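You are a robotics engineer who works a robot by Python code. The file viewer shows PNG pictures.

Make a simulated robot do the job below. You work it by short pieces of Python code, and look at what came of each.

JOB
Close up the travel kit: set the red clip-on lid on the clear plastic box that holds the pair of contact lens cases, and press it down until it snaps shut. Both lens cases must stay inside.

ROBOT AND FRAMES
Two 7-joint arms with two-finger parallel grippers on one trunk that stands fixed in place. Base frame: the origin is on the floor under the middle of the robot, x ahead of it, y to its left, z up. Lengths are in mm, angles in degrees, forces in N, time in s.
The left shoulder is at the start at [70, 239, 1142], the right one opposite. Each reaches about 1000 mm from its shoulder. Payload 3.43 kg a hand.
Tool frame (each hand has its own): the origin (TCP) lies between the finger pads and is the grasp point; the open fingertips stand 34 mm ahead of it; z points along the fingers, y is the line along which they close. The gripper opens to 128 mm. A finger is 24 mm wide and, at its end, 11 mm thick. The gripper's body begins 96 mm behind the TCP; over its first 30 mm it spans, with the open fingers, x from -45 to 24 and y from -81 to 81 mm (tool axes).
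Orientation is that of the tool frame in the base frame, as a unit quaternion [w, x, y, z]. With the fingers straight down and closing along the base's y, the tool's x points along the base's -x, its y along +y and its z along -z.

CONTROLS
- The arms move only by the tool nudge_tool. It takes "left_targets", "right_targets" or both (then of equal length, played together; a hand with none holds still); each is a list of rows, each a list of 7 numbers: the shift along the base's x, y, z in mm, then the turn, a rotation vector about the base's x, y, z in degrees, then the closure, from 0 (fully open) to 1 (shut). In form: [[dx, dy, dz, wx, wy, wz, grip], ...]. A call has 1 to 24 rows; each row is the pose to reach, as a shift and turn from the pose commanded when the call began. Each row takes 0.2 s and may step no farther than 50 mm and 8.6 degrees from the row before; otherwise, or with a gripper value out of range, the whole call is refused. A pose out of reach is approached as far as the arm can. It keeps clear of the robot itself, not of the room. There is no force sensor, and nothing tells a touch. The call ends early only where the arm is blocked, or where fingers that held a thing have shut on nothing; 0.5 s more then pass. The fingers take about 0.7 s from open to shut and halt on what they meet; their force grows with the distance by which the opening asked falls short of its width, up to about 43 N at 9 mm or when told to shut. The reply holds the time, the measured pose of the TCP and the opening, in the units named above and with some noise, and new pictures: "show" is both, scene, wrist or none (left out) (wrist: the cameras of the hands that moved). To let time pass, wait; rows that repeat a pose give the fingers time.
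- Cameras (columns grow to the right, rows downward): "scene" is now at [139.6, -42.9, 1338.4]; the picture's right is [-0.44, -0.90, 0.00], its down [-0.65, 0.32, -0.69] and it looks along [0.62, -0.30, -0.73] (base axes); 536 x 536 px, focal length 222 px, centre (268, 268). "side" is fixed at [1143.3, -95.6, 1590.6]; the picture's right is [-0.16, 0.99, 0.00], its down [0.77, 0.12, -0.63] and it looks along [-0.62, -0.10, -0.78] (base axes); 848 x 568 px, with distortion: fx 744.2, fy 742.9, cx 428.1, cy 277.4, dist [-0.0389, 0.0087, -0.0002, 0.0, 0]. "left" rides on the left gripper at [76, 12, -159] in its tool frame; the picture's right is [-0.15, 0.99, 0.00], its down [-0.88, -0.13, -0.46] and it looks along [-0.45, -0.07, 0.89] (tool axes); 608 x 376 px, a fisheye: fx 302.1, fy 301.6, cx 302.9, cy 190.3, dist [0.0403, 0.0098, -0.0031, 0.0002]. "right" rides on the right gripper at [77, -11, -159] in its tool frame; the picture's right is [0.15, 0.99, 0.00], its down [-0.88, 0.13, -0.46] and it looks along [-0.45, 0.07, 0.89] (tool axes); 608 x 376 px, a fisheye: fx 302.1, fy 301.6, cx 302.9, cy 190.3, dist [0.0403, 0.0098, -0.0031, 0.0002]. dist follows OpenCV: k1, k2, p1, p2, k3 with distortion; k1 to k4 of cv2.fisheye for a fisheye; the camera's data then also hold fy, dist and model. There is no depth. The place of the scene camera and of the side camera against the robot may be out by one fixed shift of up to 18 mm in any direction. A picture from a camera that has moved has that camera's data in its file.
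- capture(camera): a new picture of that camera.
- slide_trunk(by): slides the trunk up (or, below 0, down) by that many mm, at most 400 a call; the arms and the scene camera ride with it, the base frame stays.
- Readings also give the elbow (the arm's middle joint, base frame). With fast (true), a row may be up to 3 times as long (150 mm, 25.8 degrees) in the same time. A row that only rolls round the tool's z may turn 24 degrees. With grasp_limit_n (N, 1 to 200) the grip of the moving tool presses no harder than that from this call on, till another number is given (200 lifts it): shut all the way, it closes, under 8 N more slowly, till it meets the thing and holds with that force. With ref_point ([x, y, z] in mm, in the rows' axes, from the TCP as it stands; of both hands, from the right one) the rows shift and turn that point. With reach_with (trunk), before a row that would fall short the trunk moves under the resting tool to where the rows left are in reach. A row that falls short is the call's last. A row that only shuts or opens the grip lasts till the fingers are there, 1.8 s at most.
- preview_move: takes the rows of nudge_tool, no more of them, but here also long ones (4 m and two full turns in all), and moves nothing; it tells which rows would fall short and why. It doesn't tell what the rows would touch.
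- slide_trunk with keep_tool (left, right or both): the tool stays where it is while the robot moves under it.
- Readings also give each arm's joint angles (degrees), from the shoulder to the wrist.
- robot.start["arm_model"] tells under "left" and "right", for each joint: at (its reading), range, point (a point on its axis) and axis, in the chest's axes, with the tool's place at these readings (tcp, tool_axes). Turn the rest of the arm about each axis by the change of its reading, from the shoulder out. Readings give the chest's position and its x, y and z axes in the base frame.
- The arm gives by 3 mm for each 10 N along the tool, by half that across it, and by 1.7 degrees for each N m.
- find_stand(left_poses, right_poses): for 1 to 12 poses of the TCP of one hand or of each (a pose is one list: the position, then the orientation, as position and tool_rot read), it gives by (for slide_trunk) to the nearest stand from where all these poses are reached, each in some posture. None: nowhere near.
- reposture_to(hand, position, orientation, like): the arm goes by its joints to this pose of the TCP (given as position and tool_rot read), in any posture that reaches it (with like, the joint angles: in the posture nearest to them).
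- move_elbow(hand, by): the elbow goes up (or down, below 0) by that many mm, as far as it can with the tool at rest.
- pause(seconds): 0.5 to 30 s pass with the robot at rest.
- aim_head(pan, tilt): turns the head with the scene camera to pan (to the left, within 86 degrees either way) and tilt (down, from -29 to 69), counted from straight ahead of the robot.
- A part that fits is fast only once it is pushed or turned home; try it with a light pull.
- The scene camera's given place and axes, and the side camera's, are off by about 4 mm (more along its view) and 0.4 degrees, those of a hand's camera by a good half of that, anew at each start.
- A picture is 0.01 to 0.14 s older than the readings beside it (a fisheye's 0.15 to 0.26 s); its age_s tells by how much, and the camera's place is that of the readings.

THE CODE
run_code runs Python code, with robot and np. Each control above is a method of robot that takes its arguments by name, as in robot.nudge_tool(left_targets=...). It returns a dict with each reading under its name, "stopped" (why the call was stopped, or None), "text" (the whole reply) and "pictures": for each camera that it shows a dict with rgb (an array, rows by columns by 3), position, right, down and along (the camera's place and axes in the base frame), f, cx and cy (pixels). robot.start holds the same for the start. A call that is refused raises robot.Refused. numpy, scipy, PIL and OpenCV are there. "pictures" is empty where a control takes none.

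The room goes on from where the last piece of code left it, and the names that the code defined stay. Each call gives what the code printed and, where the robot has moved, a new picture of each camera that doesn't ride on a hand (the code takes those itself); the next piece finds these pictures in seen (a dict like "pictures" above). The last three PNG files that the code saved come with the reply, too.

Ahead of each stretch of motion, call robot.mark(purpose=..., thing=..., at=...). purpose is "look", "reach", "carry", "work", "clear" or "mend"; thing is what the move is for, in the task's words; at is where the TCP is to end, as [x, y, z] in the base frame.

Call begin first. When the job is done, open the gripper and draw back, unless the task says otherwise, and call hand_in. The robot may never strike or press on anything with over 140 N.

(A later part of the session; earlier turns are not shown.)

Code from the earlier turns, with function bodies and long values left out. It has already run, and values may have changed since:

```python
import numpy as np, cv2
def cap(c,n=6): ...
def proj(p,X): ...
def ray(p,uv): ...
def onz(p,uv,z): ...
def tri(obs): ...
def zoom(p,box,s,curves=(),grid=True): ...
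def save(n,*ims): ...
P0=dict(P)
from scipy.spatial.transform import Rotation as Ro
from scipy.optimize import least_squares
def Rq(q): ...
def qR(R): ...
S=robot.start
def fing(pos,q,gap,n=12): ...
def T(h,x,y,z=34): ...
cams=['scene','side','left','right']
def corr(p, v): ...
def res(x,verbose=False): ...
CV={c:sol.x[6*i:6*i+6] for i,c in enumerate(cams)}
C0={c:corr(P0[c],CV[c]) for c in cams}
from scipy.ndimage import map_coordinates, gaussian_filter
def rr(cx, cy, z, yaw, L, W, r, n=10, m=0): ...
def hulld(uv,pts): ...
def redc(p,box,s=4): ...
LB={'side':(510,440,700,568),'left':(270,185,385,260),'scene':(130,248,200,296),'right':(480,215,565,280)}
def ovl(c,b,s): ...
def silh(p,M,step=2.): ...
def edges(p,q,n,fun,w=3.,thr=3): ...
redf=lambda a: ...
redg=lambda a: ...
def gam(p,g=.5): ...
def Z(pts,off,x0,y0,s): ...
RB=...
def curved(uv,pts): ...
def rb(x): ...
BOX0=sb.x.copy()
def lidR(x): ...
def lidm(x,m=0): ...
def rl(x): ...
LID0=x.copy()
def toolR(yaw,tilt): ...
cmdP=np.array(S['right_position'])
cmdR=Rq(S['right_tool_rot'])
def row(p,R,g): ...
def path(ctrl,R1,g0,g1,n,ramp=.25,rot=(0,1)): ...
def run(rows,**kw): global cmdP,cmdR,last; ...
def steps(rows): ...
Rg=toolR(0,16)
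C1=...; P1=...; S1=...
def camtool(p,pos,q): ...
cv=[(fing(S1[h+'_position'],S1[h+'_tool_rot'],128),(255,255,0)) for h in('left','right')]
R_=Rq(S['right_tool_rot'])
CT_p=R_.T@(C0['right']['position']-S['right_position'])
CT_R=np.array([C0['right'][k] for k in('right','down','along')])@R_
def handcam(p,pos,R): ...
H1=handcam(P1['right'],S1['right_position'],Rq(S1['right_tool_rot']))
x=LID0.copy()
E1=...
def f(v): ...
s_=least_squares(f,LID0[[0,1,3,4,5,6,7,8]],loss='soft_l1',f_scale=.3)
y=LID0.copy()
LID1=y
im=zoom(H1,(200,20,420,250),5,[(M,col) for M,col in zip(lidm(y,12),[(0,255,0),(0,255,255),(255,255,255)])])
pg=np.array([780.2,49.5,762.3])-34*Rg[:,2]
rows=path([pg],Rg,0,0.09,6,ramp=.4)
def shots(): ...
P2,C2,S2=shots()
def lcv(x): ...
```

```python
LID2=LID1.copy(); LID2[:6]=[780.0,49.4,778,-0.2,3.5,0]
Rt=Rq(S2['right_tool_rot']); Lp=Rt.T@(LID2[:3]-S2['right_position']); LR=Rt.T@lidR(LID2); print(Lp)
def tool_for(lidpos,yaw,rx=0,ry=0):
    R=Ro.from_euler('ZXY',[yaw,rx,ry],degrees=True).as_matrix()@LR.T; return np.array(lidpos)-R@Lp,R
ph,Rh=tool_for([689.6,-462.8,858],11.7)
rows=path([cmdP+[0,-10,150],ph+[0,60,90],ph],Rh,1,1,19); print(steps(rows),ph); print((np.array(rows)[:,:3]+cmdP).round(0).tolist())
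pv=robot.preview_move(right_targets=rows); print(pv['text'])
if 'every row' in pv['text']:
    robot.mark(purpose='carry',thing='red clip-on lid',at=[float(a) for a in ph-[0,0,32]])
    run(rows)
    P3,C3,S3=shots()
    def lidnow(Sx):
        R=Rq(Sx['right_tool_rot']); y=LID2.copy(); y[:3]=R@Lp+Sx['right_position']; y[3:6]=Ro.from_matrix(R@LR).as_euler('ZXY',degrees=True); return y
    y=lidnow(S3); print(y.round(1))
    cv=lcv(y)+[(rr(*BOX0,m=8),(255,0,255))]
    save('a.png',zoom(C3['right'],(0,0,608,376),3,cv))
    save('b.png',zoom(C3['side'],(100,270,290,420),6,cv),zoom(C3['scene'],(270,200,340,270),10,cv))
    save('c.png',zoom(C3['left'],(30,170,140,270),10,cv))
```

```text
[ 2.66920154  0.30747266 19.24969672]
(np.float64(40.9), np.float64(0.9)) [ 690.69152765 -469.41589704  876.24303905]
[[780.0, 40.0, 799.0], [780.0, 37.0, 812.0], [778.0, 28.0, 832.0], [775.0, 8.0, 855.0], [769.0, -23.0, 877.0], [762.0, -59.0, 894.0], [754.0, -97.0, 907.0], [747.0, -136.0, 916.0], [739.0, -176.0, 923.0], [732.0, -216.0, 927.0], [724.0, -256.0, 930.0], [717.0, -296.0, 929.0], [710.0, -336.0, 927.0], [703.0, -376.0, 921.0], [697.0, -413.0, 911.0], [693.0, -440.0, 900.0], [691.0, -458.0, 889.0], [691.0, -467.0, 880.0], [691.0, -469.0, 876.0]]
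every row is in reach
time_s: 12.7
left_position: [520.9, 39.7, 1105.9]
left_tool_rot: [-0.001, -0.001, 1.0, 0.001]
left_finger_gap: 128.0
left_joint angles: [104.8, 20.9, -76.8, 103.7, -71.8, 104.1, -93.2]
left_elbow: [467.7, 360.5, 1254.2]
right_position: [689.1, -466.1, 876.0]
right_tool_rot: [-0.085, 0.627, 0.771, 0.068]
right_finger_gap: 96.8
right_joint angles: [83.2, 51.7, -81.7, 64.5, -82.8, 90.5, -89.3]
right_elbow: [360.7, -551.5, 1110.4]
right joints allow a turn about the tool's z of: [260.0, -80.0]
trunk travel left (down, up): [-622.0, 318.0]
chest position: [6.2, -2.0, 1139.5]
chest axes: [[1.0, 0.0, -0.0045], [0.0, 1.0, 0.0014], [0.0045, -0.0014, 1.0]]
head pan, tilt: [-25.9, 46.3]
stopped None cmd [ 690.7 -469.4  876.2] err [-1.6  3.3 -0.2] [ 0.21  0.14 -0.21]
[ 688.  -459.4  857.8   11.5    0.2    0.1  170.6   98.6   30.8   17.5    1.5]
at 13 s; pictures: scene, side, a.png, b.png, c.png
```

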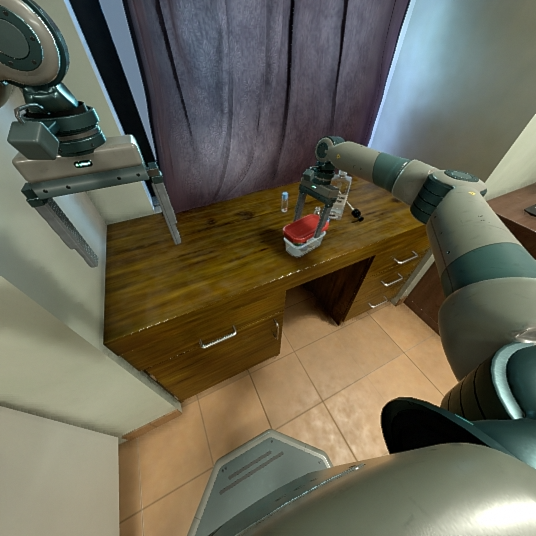

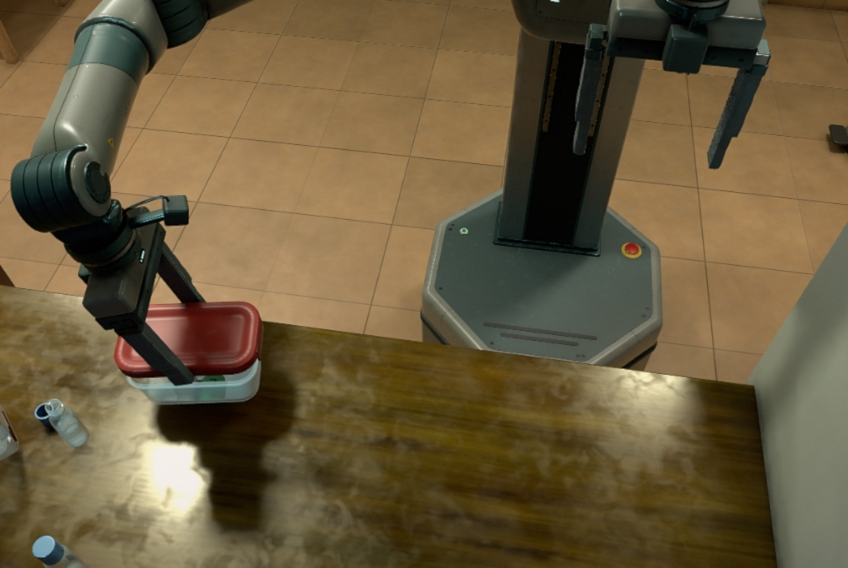

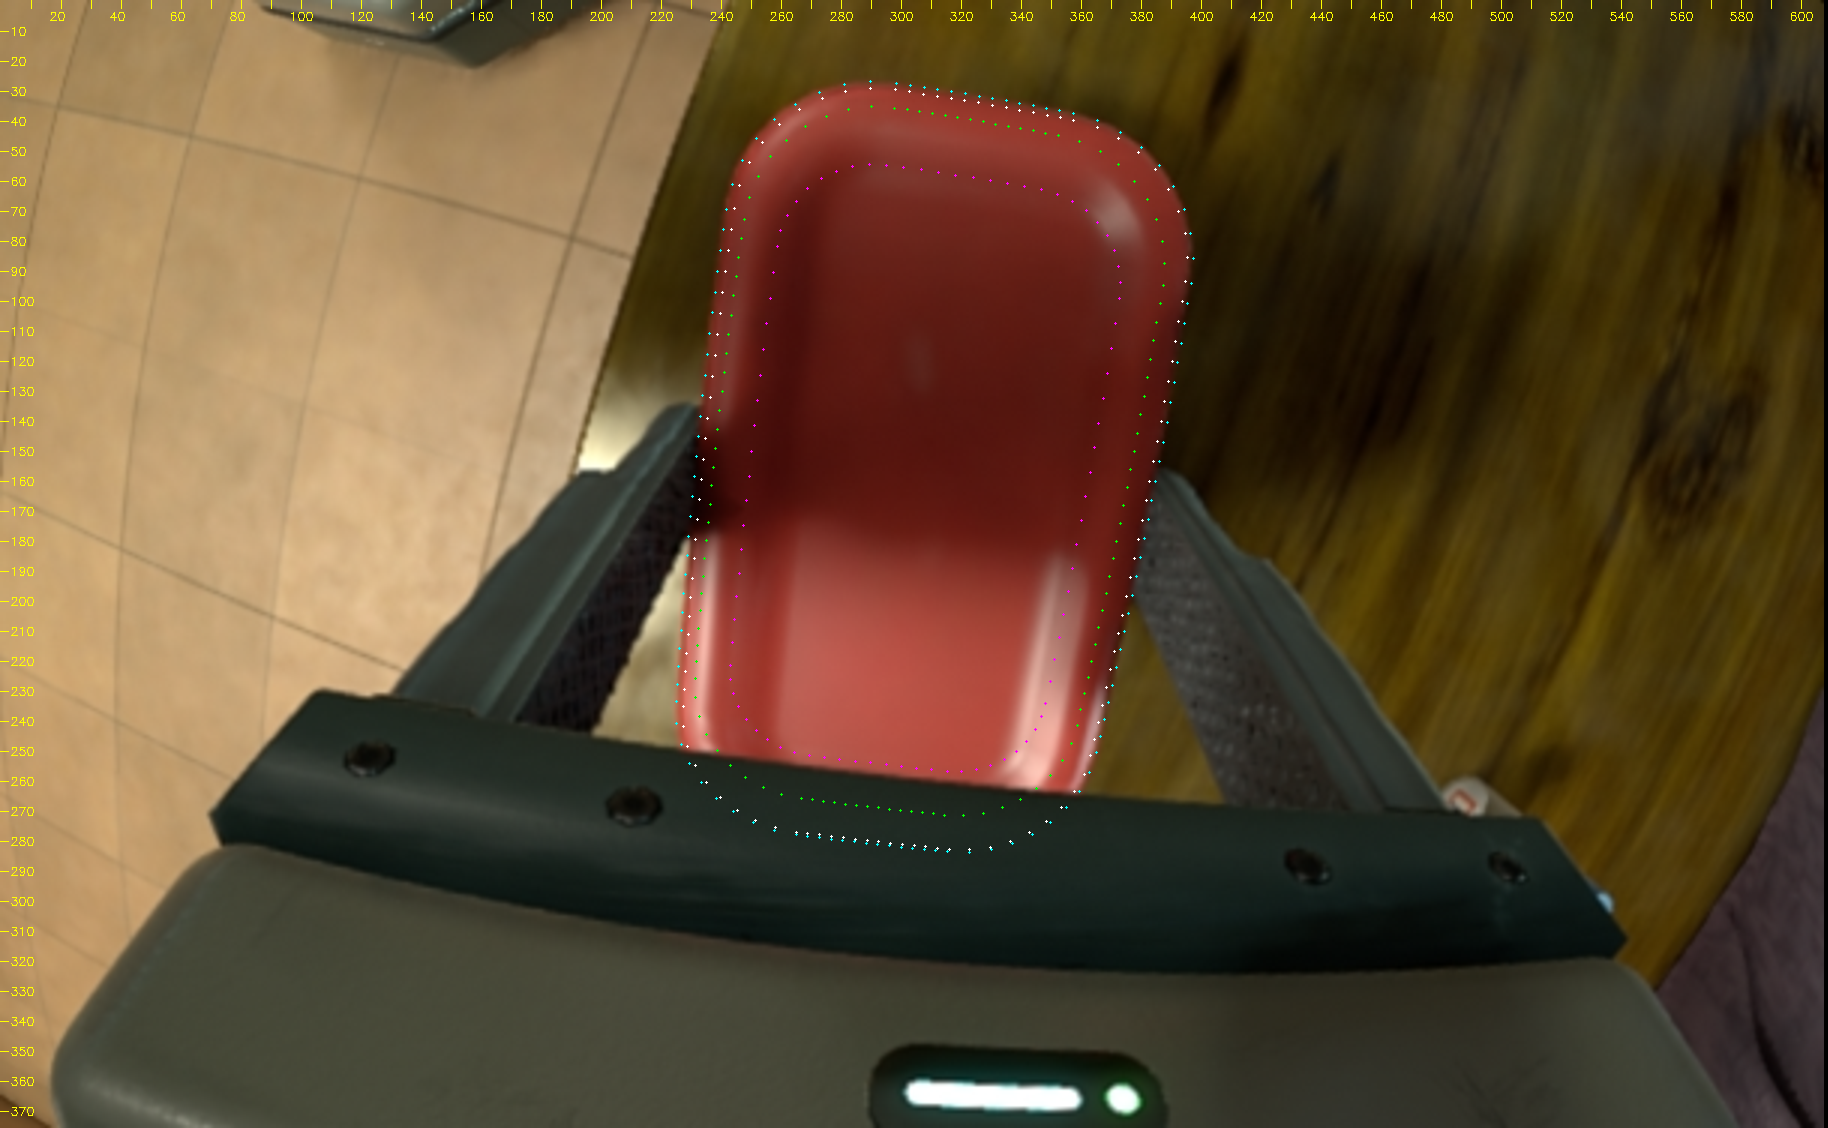

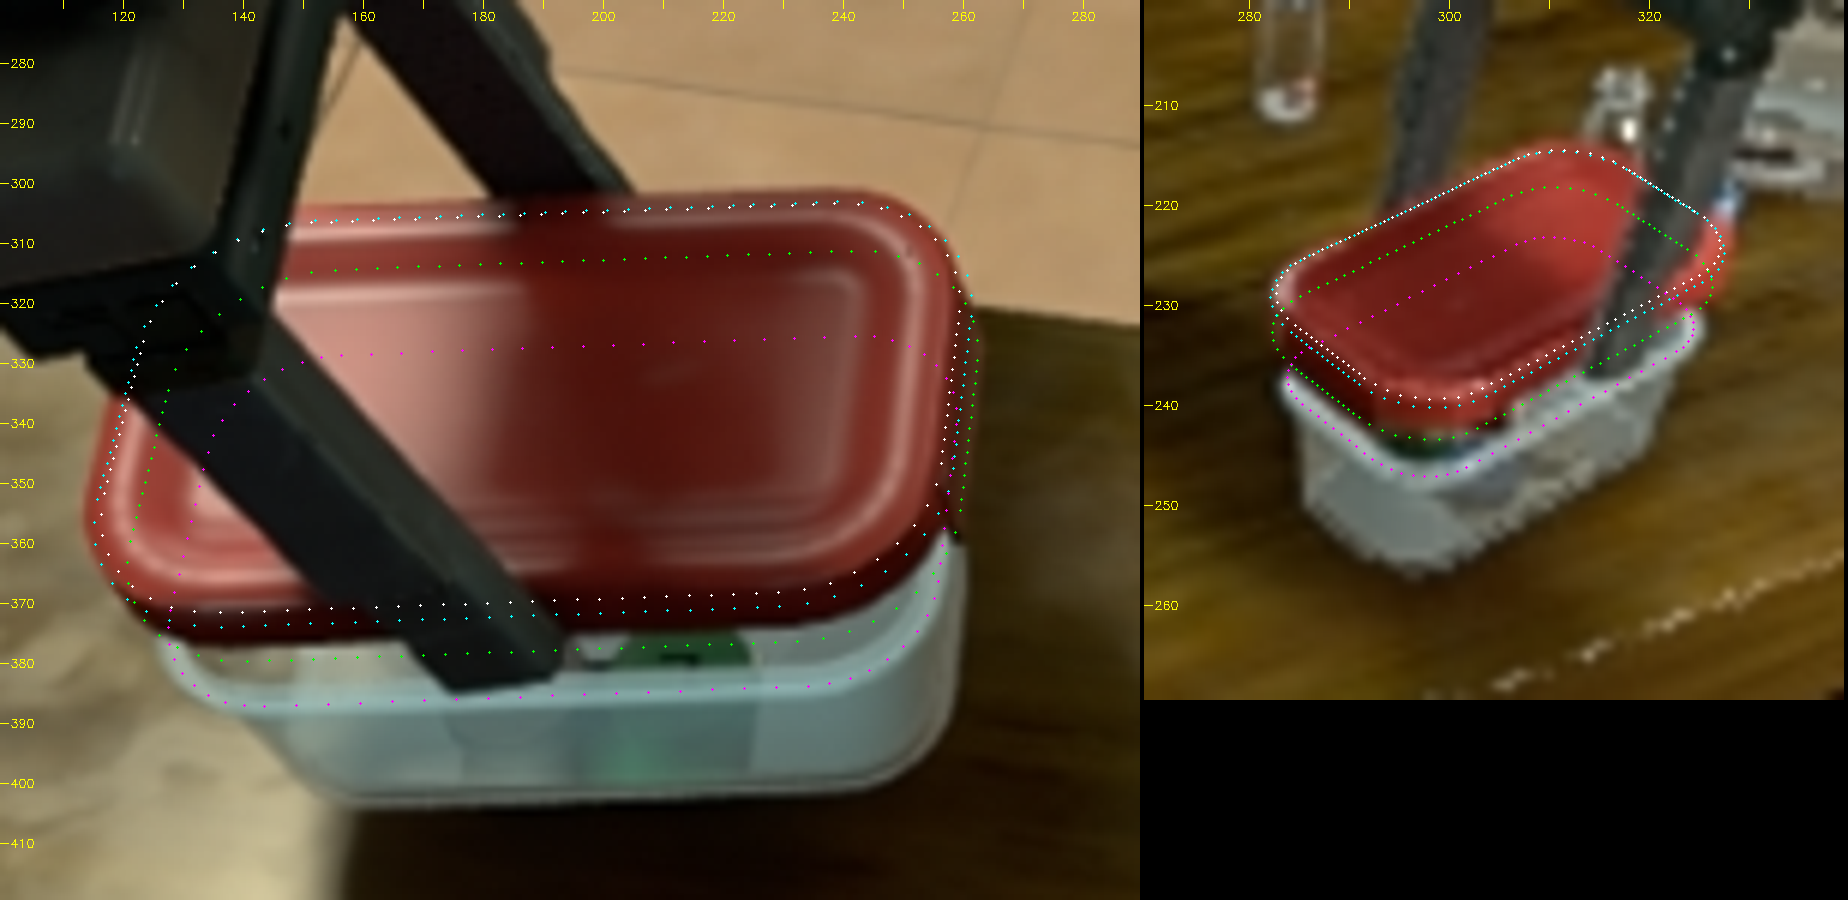

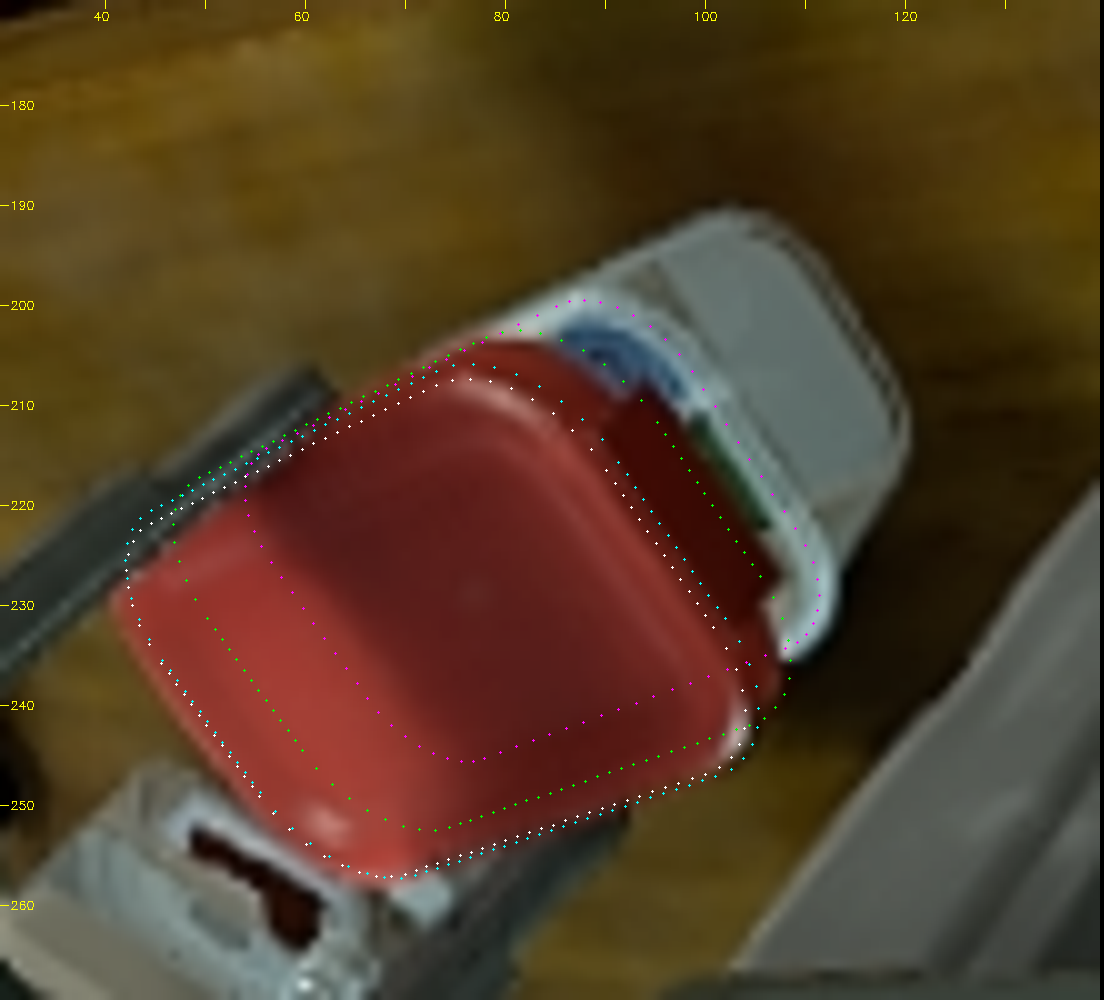

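```python
def shift(a,b,box):
    # shift of b against a in the box, with gain and offset
    x0,y0,x1,y1=box; A=gaussian_filter(a['rgb'].astype(float)[...,2]**.6,.7); B=gaussian_filter(b['rgb'].astype(float)[...,2]**.6,.7)
    yy,xx=np.mgrid[y0:y1,x0:x1]
    f=lambda v:(map_coordinates(B,[yy+v[1],xx+v[0]],order=3)*v[2]+v[3]-A[y0:y1,x0:x1]).ravel()
    s=least_squares(f,[0.01,0.01,1,0],diff_step=None); return s.x[:2].round(2),np.std(s.fun).round(2)
for c,bs in dict(side=[(150,392,262,408),(126,380,165,400),(30,395,90,450)],scene=[(284,249,320,260),(280,190,292,214),(195,322,240,350),(350,205,366,225),(380,255,425,310)],left=[(95,187,124,215),(238,88,302,118),(10,228,34,256)]).items():
    print(c,[shift(P0[c],P3[c],b) for b in bs],P0[c]['position'],P3[c]['position'],(proj(C3[c],[690,-420,770])-proj(C0[c],[690,-420,770])).round(2))
```

```text
side [(array([-2.19, -6.83]), np.float64(2.39)), (array([-0.37, -0.17]), np.float64(0.5)), (array([-0.02, -0.  ]), np.float64(0.1))] [1143.3  -95.6 1590.6] [1143.3  -95.6 1590.6] [[0. 0.]]
scene [(array([ 0.14, -0.25]), np.float64(0.66)), (array([ 0.13, -0.37]), np.float64(0.4)), (array([ 0.02, -0.16]), np.float64(0.61)), (array([ 0.18, -0.39]), np.float64(0.85)), (array([ 0.19, -0.17]), np.float64(0.38))] [ 139.6  -42.9 1338.4] [ 140.2  -42.7 1336.9] [[ 0.14 -0.3 ]]
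left [(array([ 0.59, -0.47]), np.float64(1.86)), (array([-0.21,  0.24]), np.float64(0.89)), (array([0.22, 0.87]), np.float64(2.41))] [ 444.6   49.7 1265.1] [ 445.3   50.  1265. ] [[-0.66  0.2 ]]
at 13 s; pictures: none, as the robot has not moved
```

```python
from matplotlib.path import Path as _P
```

```text
Traceback (most recent call last):
  File "code17", line 2, in <module>
    from matplotlib.path import Path as _P
ModuleNotFoundError: No module named 'matplotlib'
at 13 s; pictures: none, as the robot has not moved
```

```python
def edges2(p,q,n,w=3.,thr=5):
    # colour-gradient magnitude edge, near the R-G edge
    A=gaussian_filter(p['rgb'].astype(float),(.5,.5,0)); s=np.arange(-w,w+.01,.1)
    pts=q[:,None,:]+s[None,:,None]*n[:,None,:]
    v=np.stack([map_coordinates(A[...,k],[pts[...,1],pts[...,0]],order=3,mode='nearest') for k in range(3)],-1); g=np.gradient(v,.1,axis=1)
    rg=-(g[...,0]-g[...,1]); i0=rg.argmax(1); G=np.linalg.norm(g,axis=2)*(abs(s[None]-s[i0][:,None])<1.2)
    i=G.argmax(1); ok=(rg.max(1)>thr)&(i0>0)&(i0<len(s)-1)&(abs(i-i0)<11)
    return (q+s[i][:,None]*n)[ok]
def inb(u,b): return (u[:,0]>b[0])&(u[:,0]<b[2])&(u[:,1]>b[1])&(u[:,1]<b[3])
def fitlid(Cn,x0,excl,free,wts=None,w=3.):
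    x=x0.copy()
    for it in range(3):
        E={}
        for c in excl:
            q,n=silh(Cn[c],np.vstack(lidm(x)),1.5); u=edges2(Cn[c],q,n,w=w if it==0 else 2.2)
            for b in excl[c]: u=u[~inb(u,b)]
            E[c]=u
        def f(v):
            y=x.copy(); y[free]=v; M=np.vstack(lidm(y)); return np.concatenate([hulld(proj(Cn[c],M),E[c])*(wts or {}).get(c,1) for c in E])
        s=least_squares(f,x[free],loss='soft_l1',f_scale=.3); x[free]=s.x
    print(list(excl),x.round(1),'mad',np.median(abs(s.fun)).round(2),'sd',(.4*np.sqrt(np.diag(np.linalg.pinv(s.jac.T@s.jac)))).round(2))
    return x,E
EX=dict(side=[(100,290,150,340),(165,368,197,392),(255,325,270,365)],scene=[(317,212,326,221),(312,230,324,240),(280,233,294,244)],left=[(41,205,66,228),(90,205,110,231)])
y=lidnow(S3); y[2]+=3
x3,E3=fitlid(C3,y,EX,[0,1,2,3,4,5])
x3b,E3=fitlid(C3,x3,{c:EX[c] for c in('side','scene')},[0,1,2,3,4,5])
x3b,E3=fitlid(C3,x3,{c:EX[c] for c in('side','scene')},[0,1,2,3,4,6,7,8,9])
x3c,E3=fitlid(C3,x3,EX,[0,1,2,3,4,5,6,7,8,9])
def ov(Cn,c,b,s,x,E=None,extra=[]):
    im=zoom(gam(Cn[c],.75),b,s,lcv(x)+extra)
    if E and c in E:
        for a in (E[c]-b[:2]+.5)*s: cv2.circle(im,(int(a[0]),int(a[1])),1,(0,0,255),-1)
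    return im
save('b.png',ov(C3,'side',(100,280,280,410),6,x3c,E3),ov(C3,'scene',(270,200,340,270),10,x3c,E3))
save('c.png',ov(C3,'left',(30,170,140,270),10,x3c,E3))
```

```text
['side', 'scene', 'left'] [ 687.3 -460.9  861.1   11.9   -0.3    0.7  170.6   98.6   30.8   17.5    1.5] mad 0.2 sd [0.1  0.15 0.16 0.12 0.14 0.15]
['side', 'scene'] [ 687.  -461.2  860.5   11.9   -0.3    0.7  170.6   98.6   30.8   17.5    1.5] mad 0.2 sd [0.26 0.24 0.43 0.23 0.29 0.17]
['side', 'scene'] [ 686.9 -461.   859.8   12.6   -1.4    0.7  169.5   99.8   30.4   15.8    1.5] mad 0.11 sd [0.28 0.23 0.7  0.33 0.46 0.46 0.76 0.66 1.07]
['side', 'scene', 'left'] [ 687.5 -460.8  861.2   12.    -0.6    1.   169.4   98.5   29.9   17.1    1.5] mad 0.16 sd [0.12 0.16 0.39 0.17 0.24 0.28 0.42 0.51 0.58 0.78]
at 13 s; pictures: b.png, c.png
```

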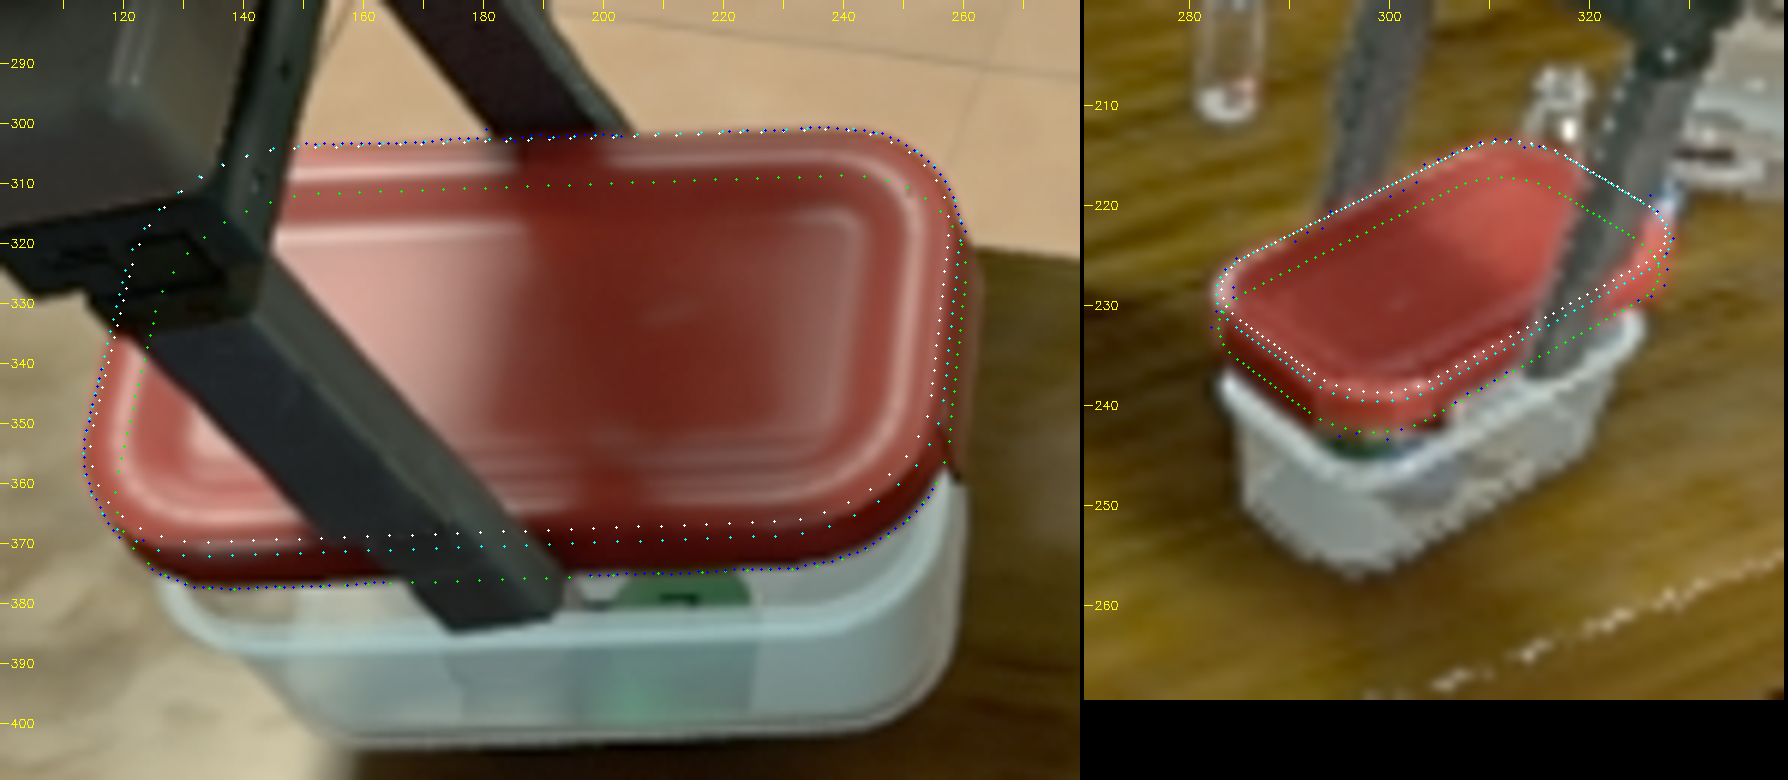

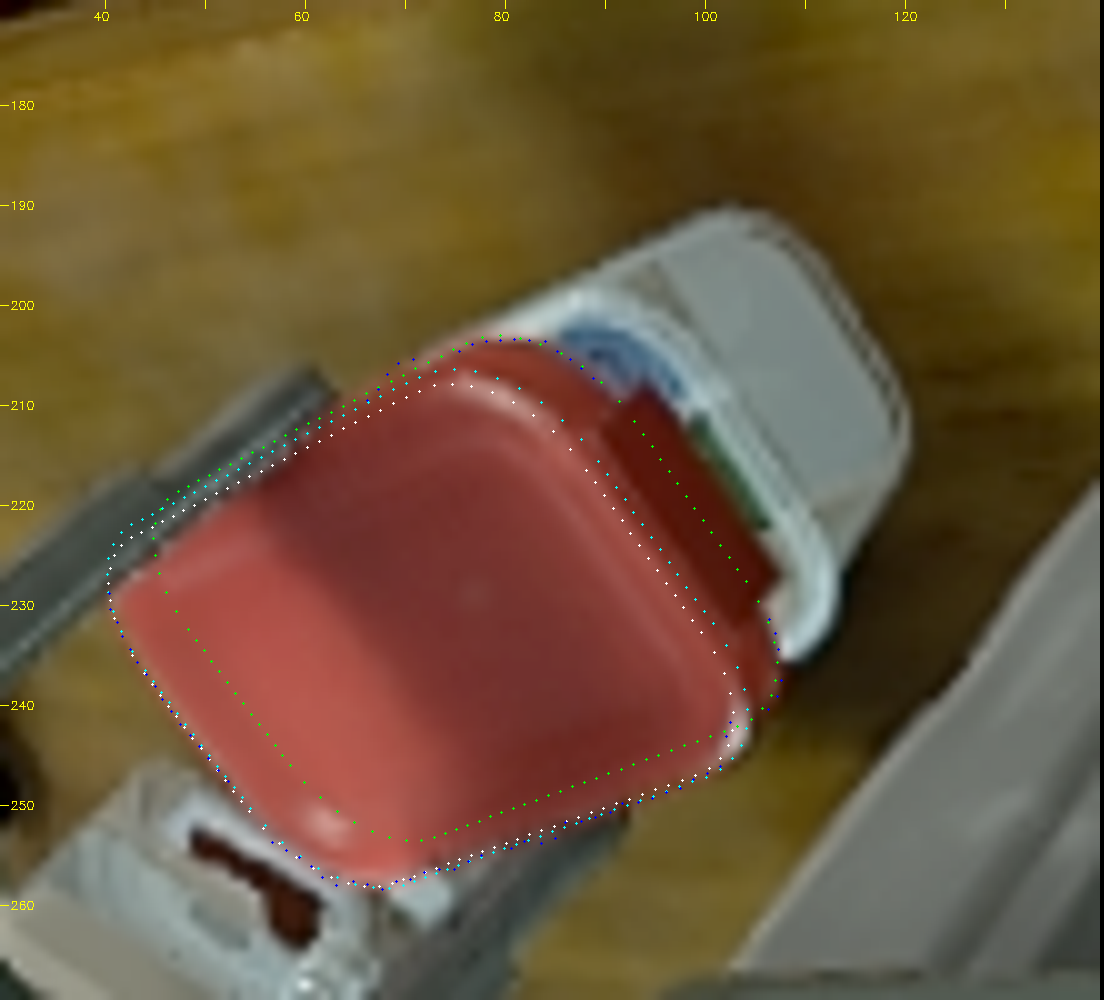

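```python
for cs in (['side','scene','left'],['side','scene'],['side','right'],cams):
    s=least_squares(lambda x:np.concatenate([curved(proj(C0[c],rr(*x,m=6)),RB[c]) for c in cs]),BOX0); print(cs,s.x.round(1),np.std(s.fun).round(2))
# outer silhouette of the whole box
def boxm(x,m=0):
    cx,cy,z,yaw,L,W,r,zb,d=x
    return [rr(cx,cy,z,yaw,L-1.5,W-1.5,r-.75,m=m),rr(cx,cy,z-1.5,yaw,L,W,r,m=m),rr(cx,cy,z-3,yaw,L-1.5,W-1.5,r-.75,m=m),rr(cx,cy,zb,yaw,L-2*d,W-2*d,r-d,m=m)]
x=np.array([689.6,-462.8,818.5,11.7,162,91,26,756,8])
for cs in (cams,['side','scene','left']):
  for it in range(3):
    E={}
    for c in cs:
        q,n=silh(C0[c],np.vstack(boxm(x)),1.5); E[c]=edges(C0[c],q,n,lambda a:a[...,2]-.3*a[...,0],w=2.5,thr=6)
    s=least_squares(lambda x:np.concatenate([hulld(proj(C0[c],np.vstack(boxm(x,3))),E[c]) for c in E]),x,loss='soft_l1',f_scale=.3); x=s.x
  print(cs,x.round(1),np.median(abs(s.fun)))
BOX1=x.copy()
cv=[(M,(255,0,0)) for M in boxm(x,8)[1::2]]
save('c.png',zoom(C0['side'],(115,310,275,415),5,cv),zoom(C0['right'],(225,145,355,235),5,cv),zoom(C0['scene'],(275,215,335,265),7,cv))
```

```text
['side', 'scene', 'left'] [ 689.6 -462.6  817.1   11.6  157.8   87.6   24.3] 0.23
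['side', 'scene'] [ 689.1 -463.   816.3   11.5  158.1   88.    24.6] 0.19
['side', 'right'] [ 689.6 -462.8  817.1   11.7  157.9   86.6   24. ] 0.39
['scene', 'side', 'left', 'right'] [ 689.6 -462.8  817.1   11.7  157.8   86.7   23.9] 0.33
['scene', 'side', 'left', 'right'] [ 689.4 -463.3  818.9   11.9  162.1   90.4   27.   760.     9.8] 0.2038015865885896
['side', 'scene', 'left'] [ 689.6 -463.3  819.3   12.   161.6   90.    26.8  761.4    9.3] 0.1974529733248005
at 13 s; pictures: c.png
```

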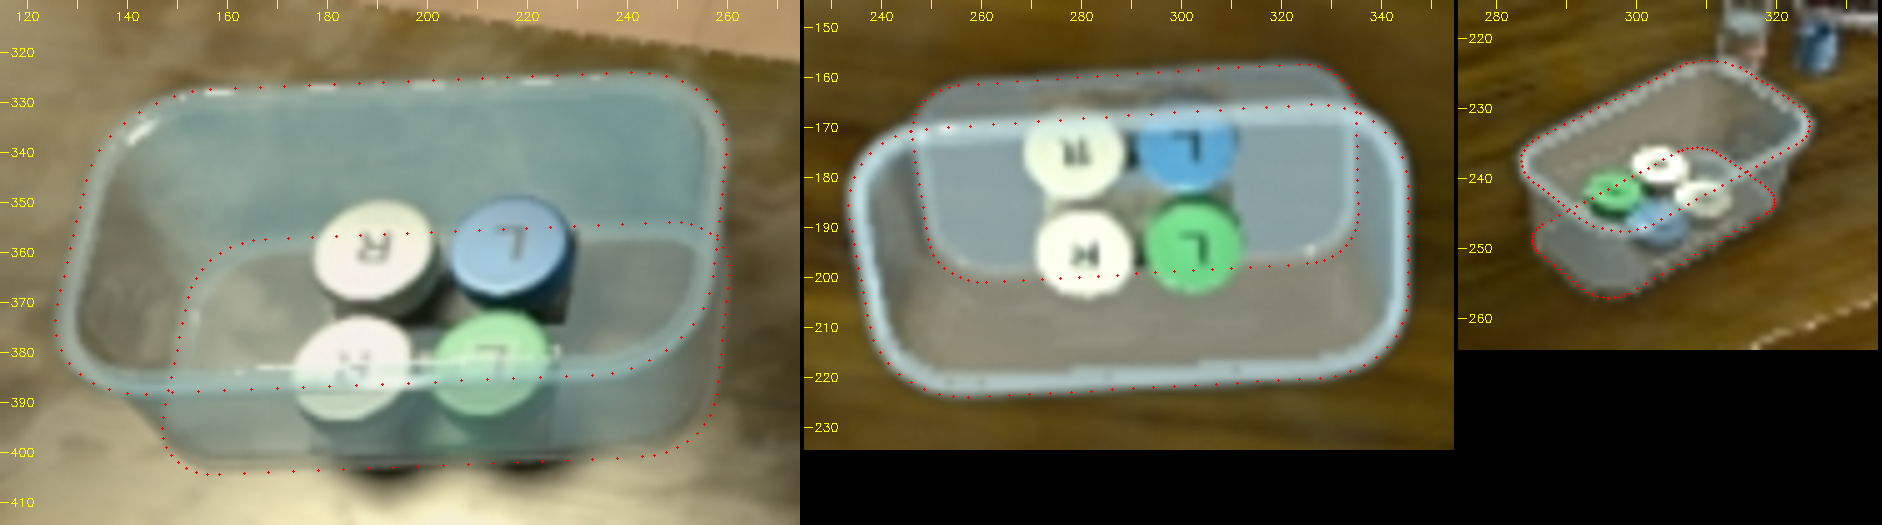

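```python
Rz=Ro.from_euler('z',11.8,degrees=True).as_matrix()
Rn=Rz@Ro.from_euler('XY',[0.2,-0.4],degrees=True).as_matrix()@Rz.T@cmdR
lc=cmdP+cmdR@Lp
pn=lc+[2.1,-2.1,-24]-Rn@Lp
robot.mark(purpose='carry',thing='red clip-on lid',at=[float(a) for a in pn])
run(path([pn],Rn,1,1,5,ramp=.4))
P4,C4,S4=shots()
y=lidnow(S4); print(y.round(1)); y[:3]+=x3[:3]-lidnow(S3)[:3]
EX4=dict(side=[(100,300,160,354),(170,380,202,404),(255,337,270,378)],scene=[(315,214,326,227),(311,235,323,246),(280,238,294,250)],left=[(45,200,72,225),(96,200,116,228)])
x4,E4=fitlid(C4,y,EX4,[0,1,2,3,4,5])
bx=[(M,(255,0,255)) for M in boxm(BOX1,8)[1::2]]
save('b.png',ov(C4,'side',(100,290,280,420),6,x4,E4,bx),ov(C4,'scene',(270,200,340,270),10,x4,E4,bx))
save('c.png',ov(C4,'left',(30,170,140,270),9,x4,E4,bx),zoom(gam(C4['left'],.75),(40,180,130,260),9))
```

```text
time_s: 14.4
left_position: [520.8, 39.6, 1106.0]
left_tool_rot: [-0.001, -0.001, 1.0, 0.001]
left_finger_gap: 128.0
left_joint angles: [104.8, 20.9, -76.8, 103.7, -71.8, 104.1, -93.2]
left_elbow: [467.7, 360.5, 1254.2]
right_position: [691.7, -468.9, 853.4]
right_tool_rot: [-0.081, 0.627, 0.772, 0.069]
right_finger_gap: 96.8
right_joint angles: [81.1, 51.2, -81.8, 63.3, -83.4, 88.2, -90.5]
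right_elbow: [360.2, -552.5, 1101.3]
right joints allow a turn about the tool's z of: [260.0, -80.0]
trunk travel left (down, up): [-622.0, 318.0]
chest position: [6.1, -2.0, 1139.5]
chest axes: [[1.0, 0.0, -0.0045], [0.0, 1.0, 0.0014], [0.0045, -0.0014, 1.0]]
head pan, tilt: [-25.9, 46.3]
stopped None cmd [ 692.7 -471.6  852.2] err [-1.   2.7  1.2] [-0.27  0.06 -0.18]
[ 690.7 -462.3  835.2   11.5   -0.1   -0.3  170.6   98.6   30.8   17.5    1.5]
['side', 'scene', 'left'] [ 690.2 -463.7  837.1   11.7   -0.1    0.2  170.6   98.6   30.8   17.5    1.5] mad 0.18 sd [0.09 0.14 0.15 0.12 0.14 0.17]
at 14 s; pictures: scene, side, b.png, c.png
```

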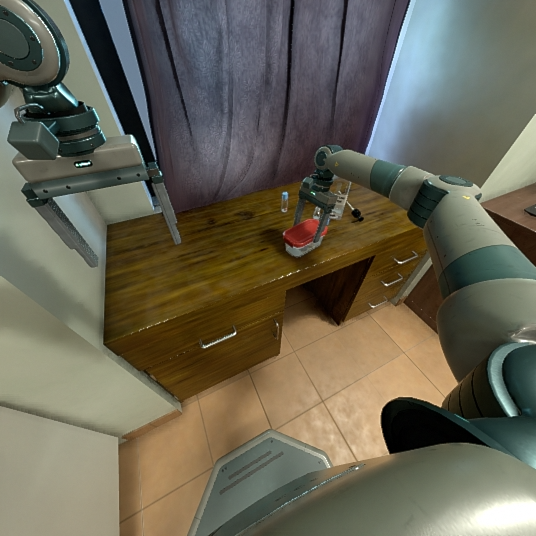

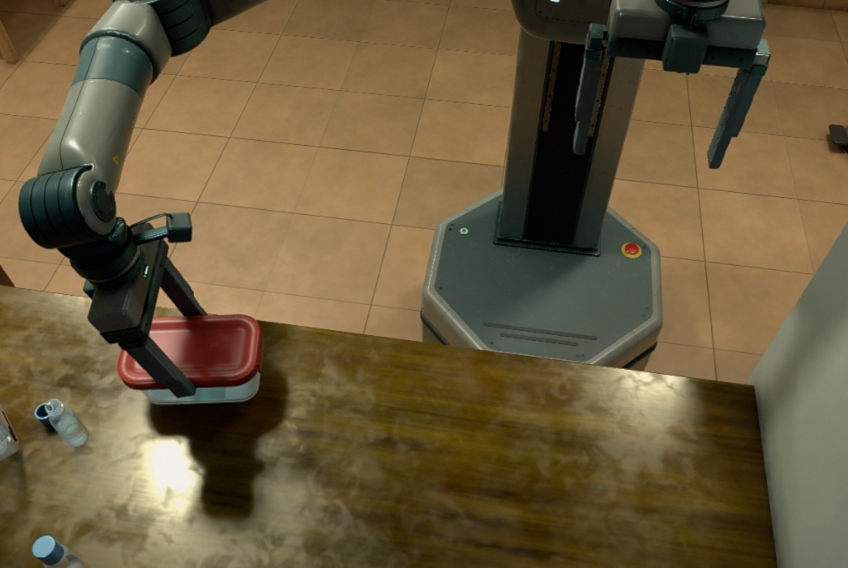

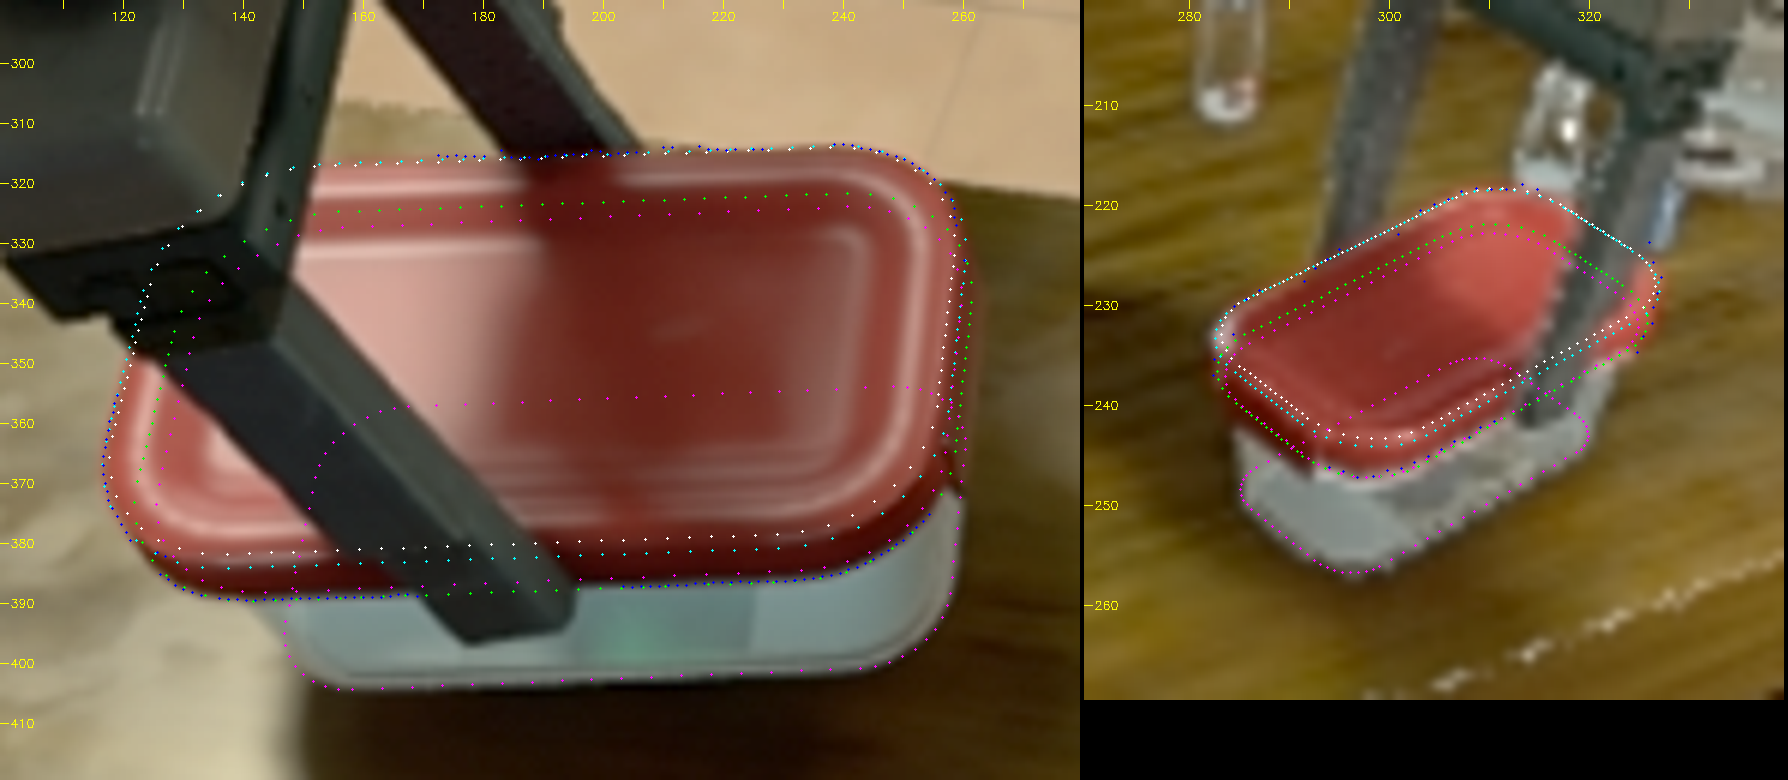

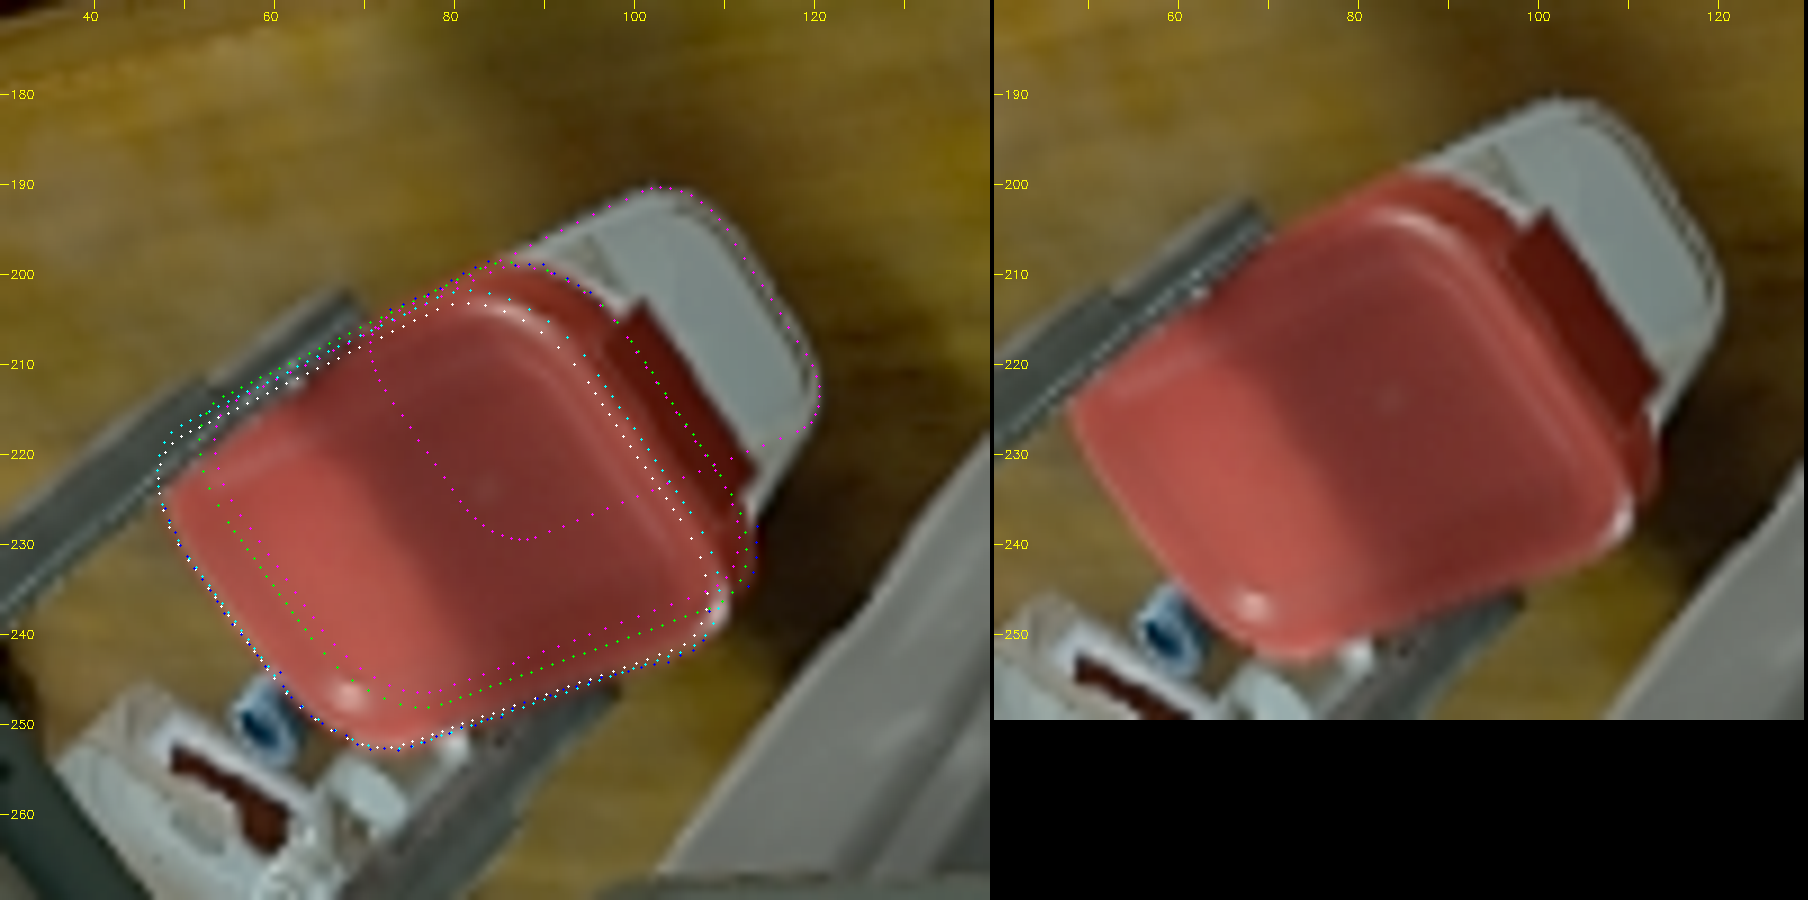

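```python
pn=cmdP+[-0.6,0.7,-17]
robot.mark(purpose='work',thing='red clip-on lid',at=[float(a) for a in pn])
run(path([cmdP+[-0.6,0.6,-2],pn],cmdR,1,1,7,ramp=.3))
def look(prev,Sprev):
    Pn,Cn,Sn=shots()
    y=lidnow(Sn); print('kin',y[:6].round(1)); y[:3]+=prev[:3]-lidnow(Sprev)[:3]
    EXn={}
    for c in EX4:
        d=(proj(Cn[c],y[:3])-proj(C4[c],x4[:3]))[0]; EXn[c]=[np.array(b)+np.r_[d,d] for b in EX4[c]]
    x,E=fitlid(Cn,y,EXn,[0,1,2,3,4,5])
    save('a.png',zoom(Cn['right'],(150,0,480,290),3,lcv(lidnow(Sn))))
    save('b.png',ov(Cn,'side',(100,290,280,420),6,x,E,bx),ov(Cn,'scene',(270,200,340,270),10,x,E,bx))
    save('c.png',ov(Cn,'left',(30,170,140,270),9,x,E,bx),zoom(gam(Cn['left'],.75),(40,180,130,260),9))
    return Pn,Cn,Sn,x
P5,C5,S5,x5=look(x4,S4)
```

```text
time_s: 15.9
left_position: [520.0, 40.4, 1106.2]
left_tool_rot: [0.0, 0.0, 1.0, 0.001]
left_finger_gap: 128.0
left_joint angles: [104.8, 20.8, -76.9, 103.6, -71.9, 104.1, -93.3]
left_elbow: [467.7, 360.5, 1254.2]
right_position: [690.1, -468.4, 841.5]
right_tool_rot: [-0.08, 0.626, 0.772, 0.07]
right_finger_gap: 96.8
right_joint angles: [80.0, 51.2, -81.7, 63.0, -83.5, 87.0, -91.1]
right_elbow: [359.0, -553.1, 1094.1]
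right joints allow a turn about the tool's z of: [260.0, -80.0]
trunk travel left (down, up): [-622.0, 318.0]
chest position: [3.0, -0.7, 1140.3]
chest axes: [[1.0, -0.0001, -0.0031], [0.0001, 1.0, 0.0006], [0.0031, -0.0006, 1.0]]
head pan, tilt: [-25.9, 46.3]
stopped None cmd [ 692.1 -470.9  835.2] err [-2.   2.5  6.3] [-0.25 -0.11 -0.11]
kin [ 689.2 -461.8  823.3   11.6   -0.1   -0.5]
['side', 'scene', 'left'] [ 689.6 -462.9  827.4   12.2   -0.6   -0.1  170.6   98.6   30.8   17.5    1.5] mad 0.2 sd [0.1  0.16 0.17 0.14 0.17 0.18]
at 16 s; pictures: scene, side, a.png, b.png, c.png
```

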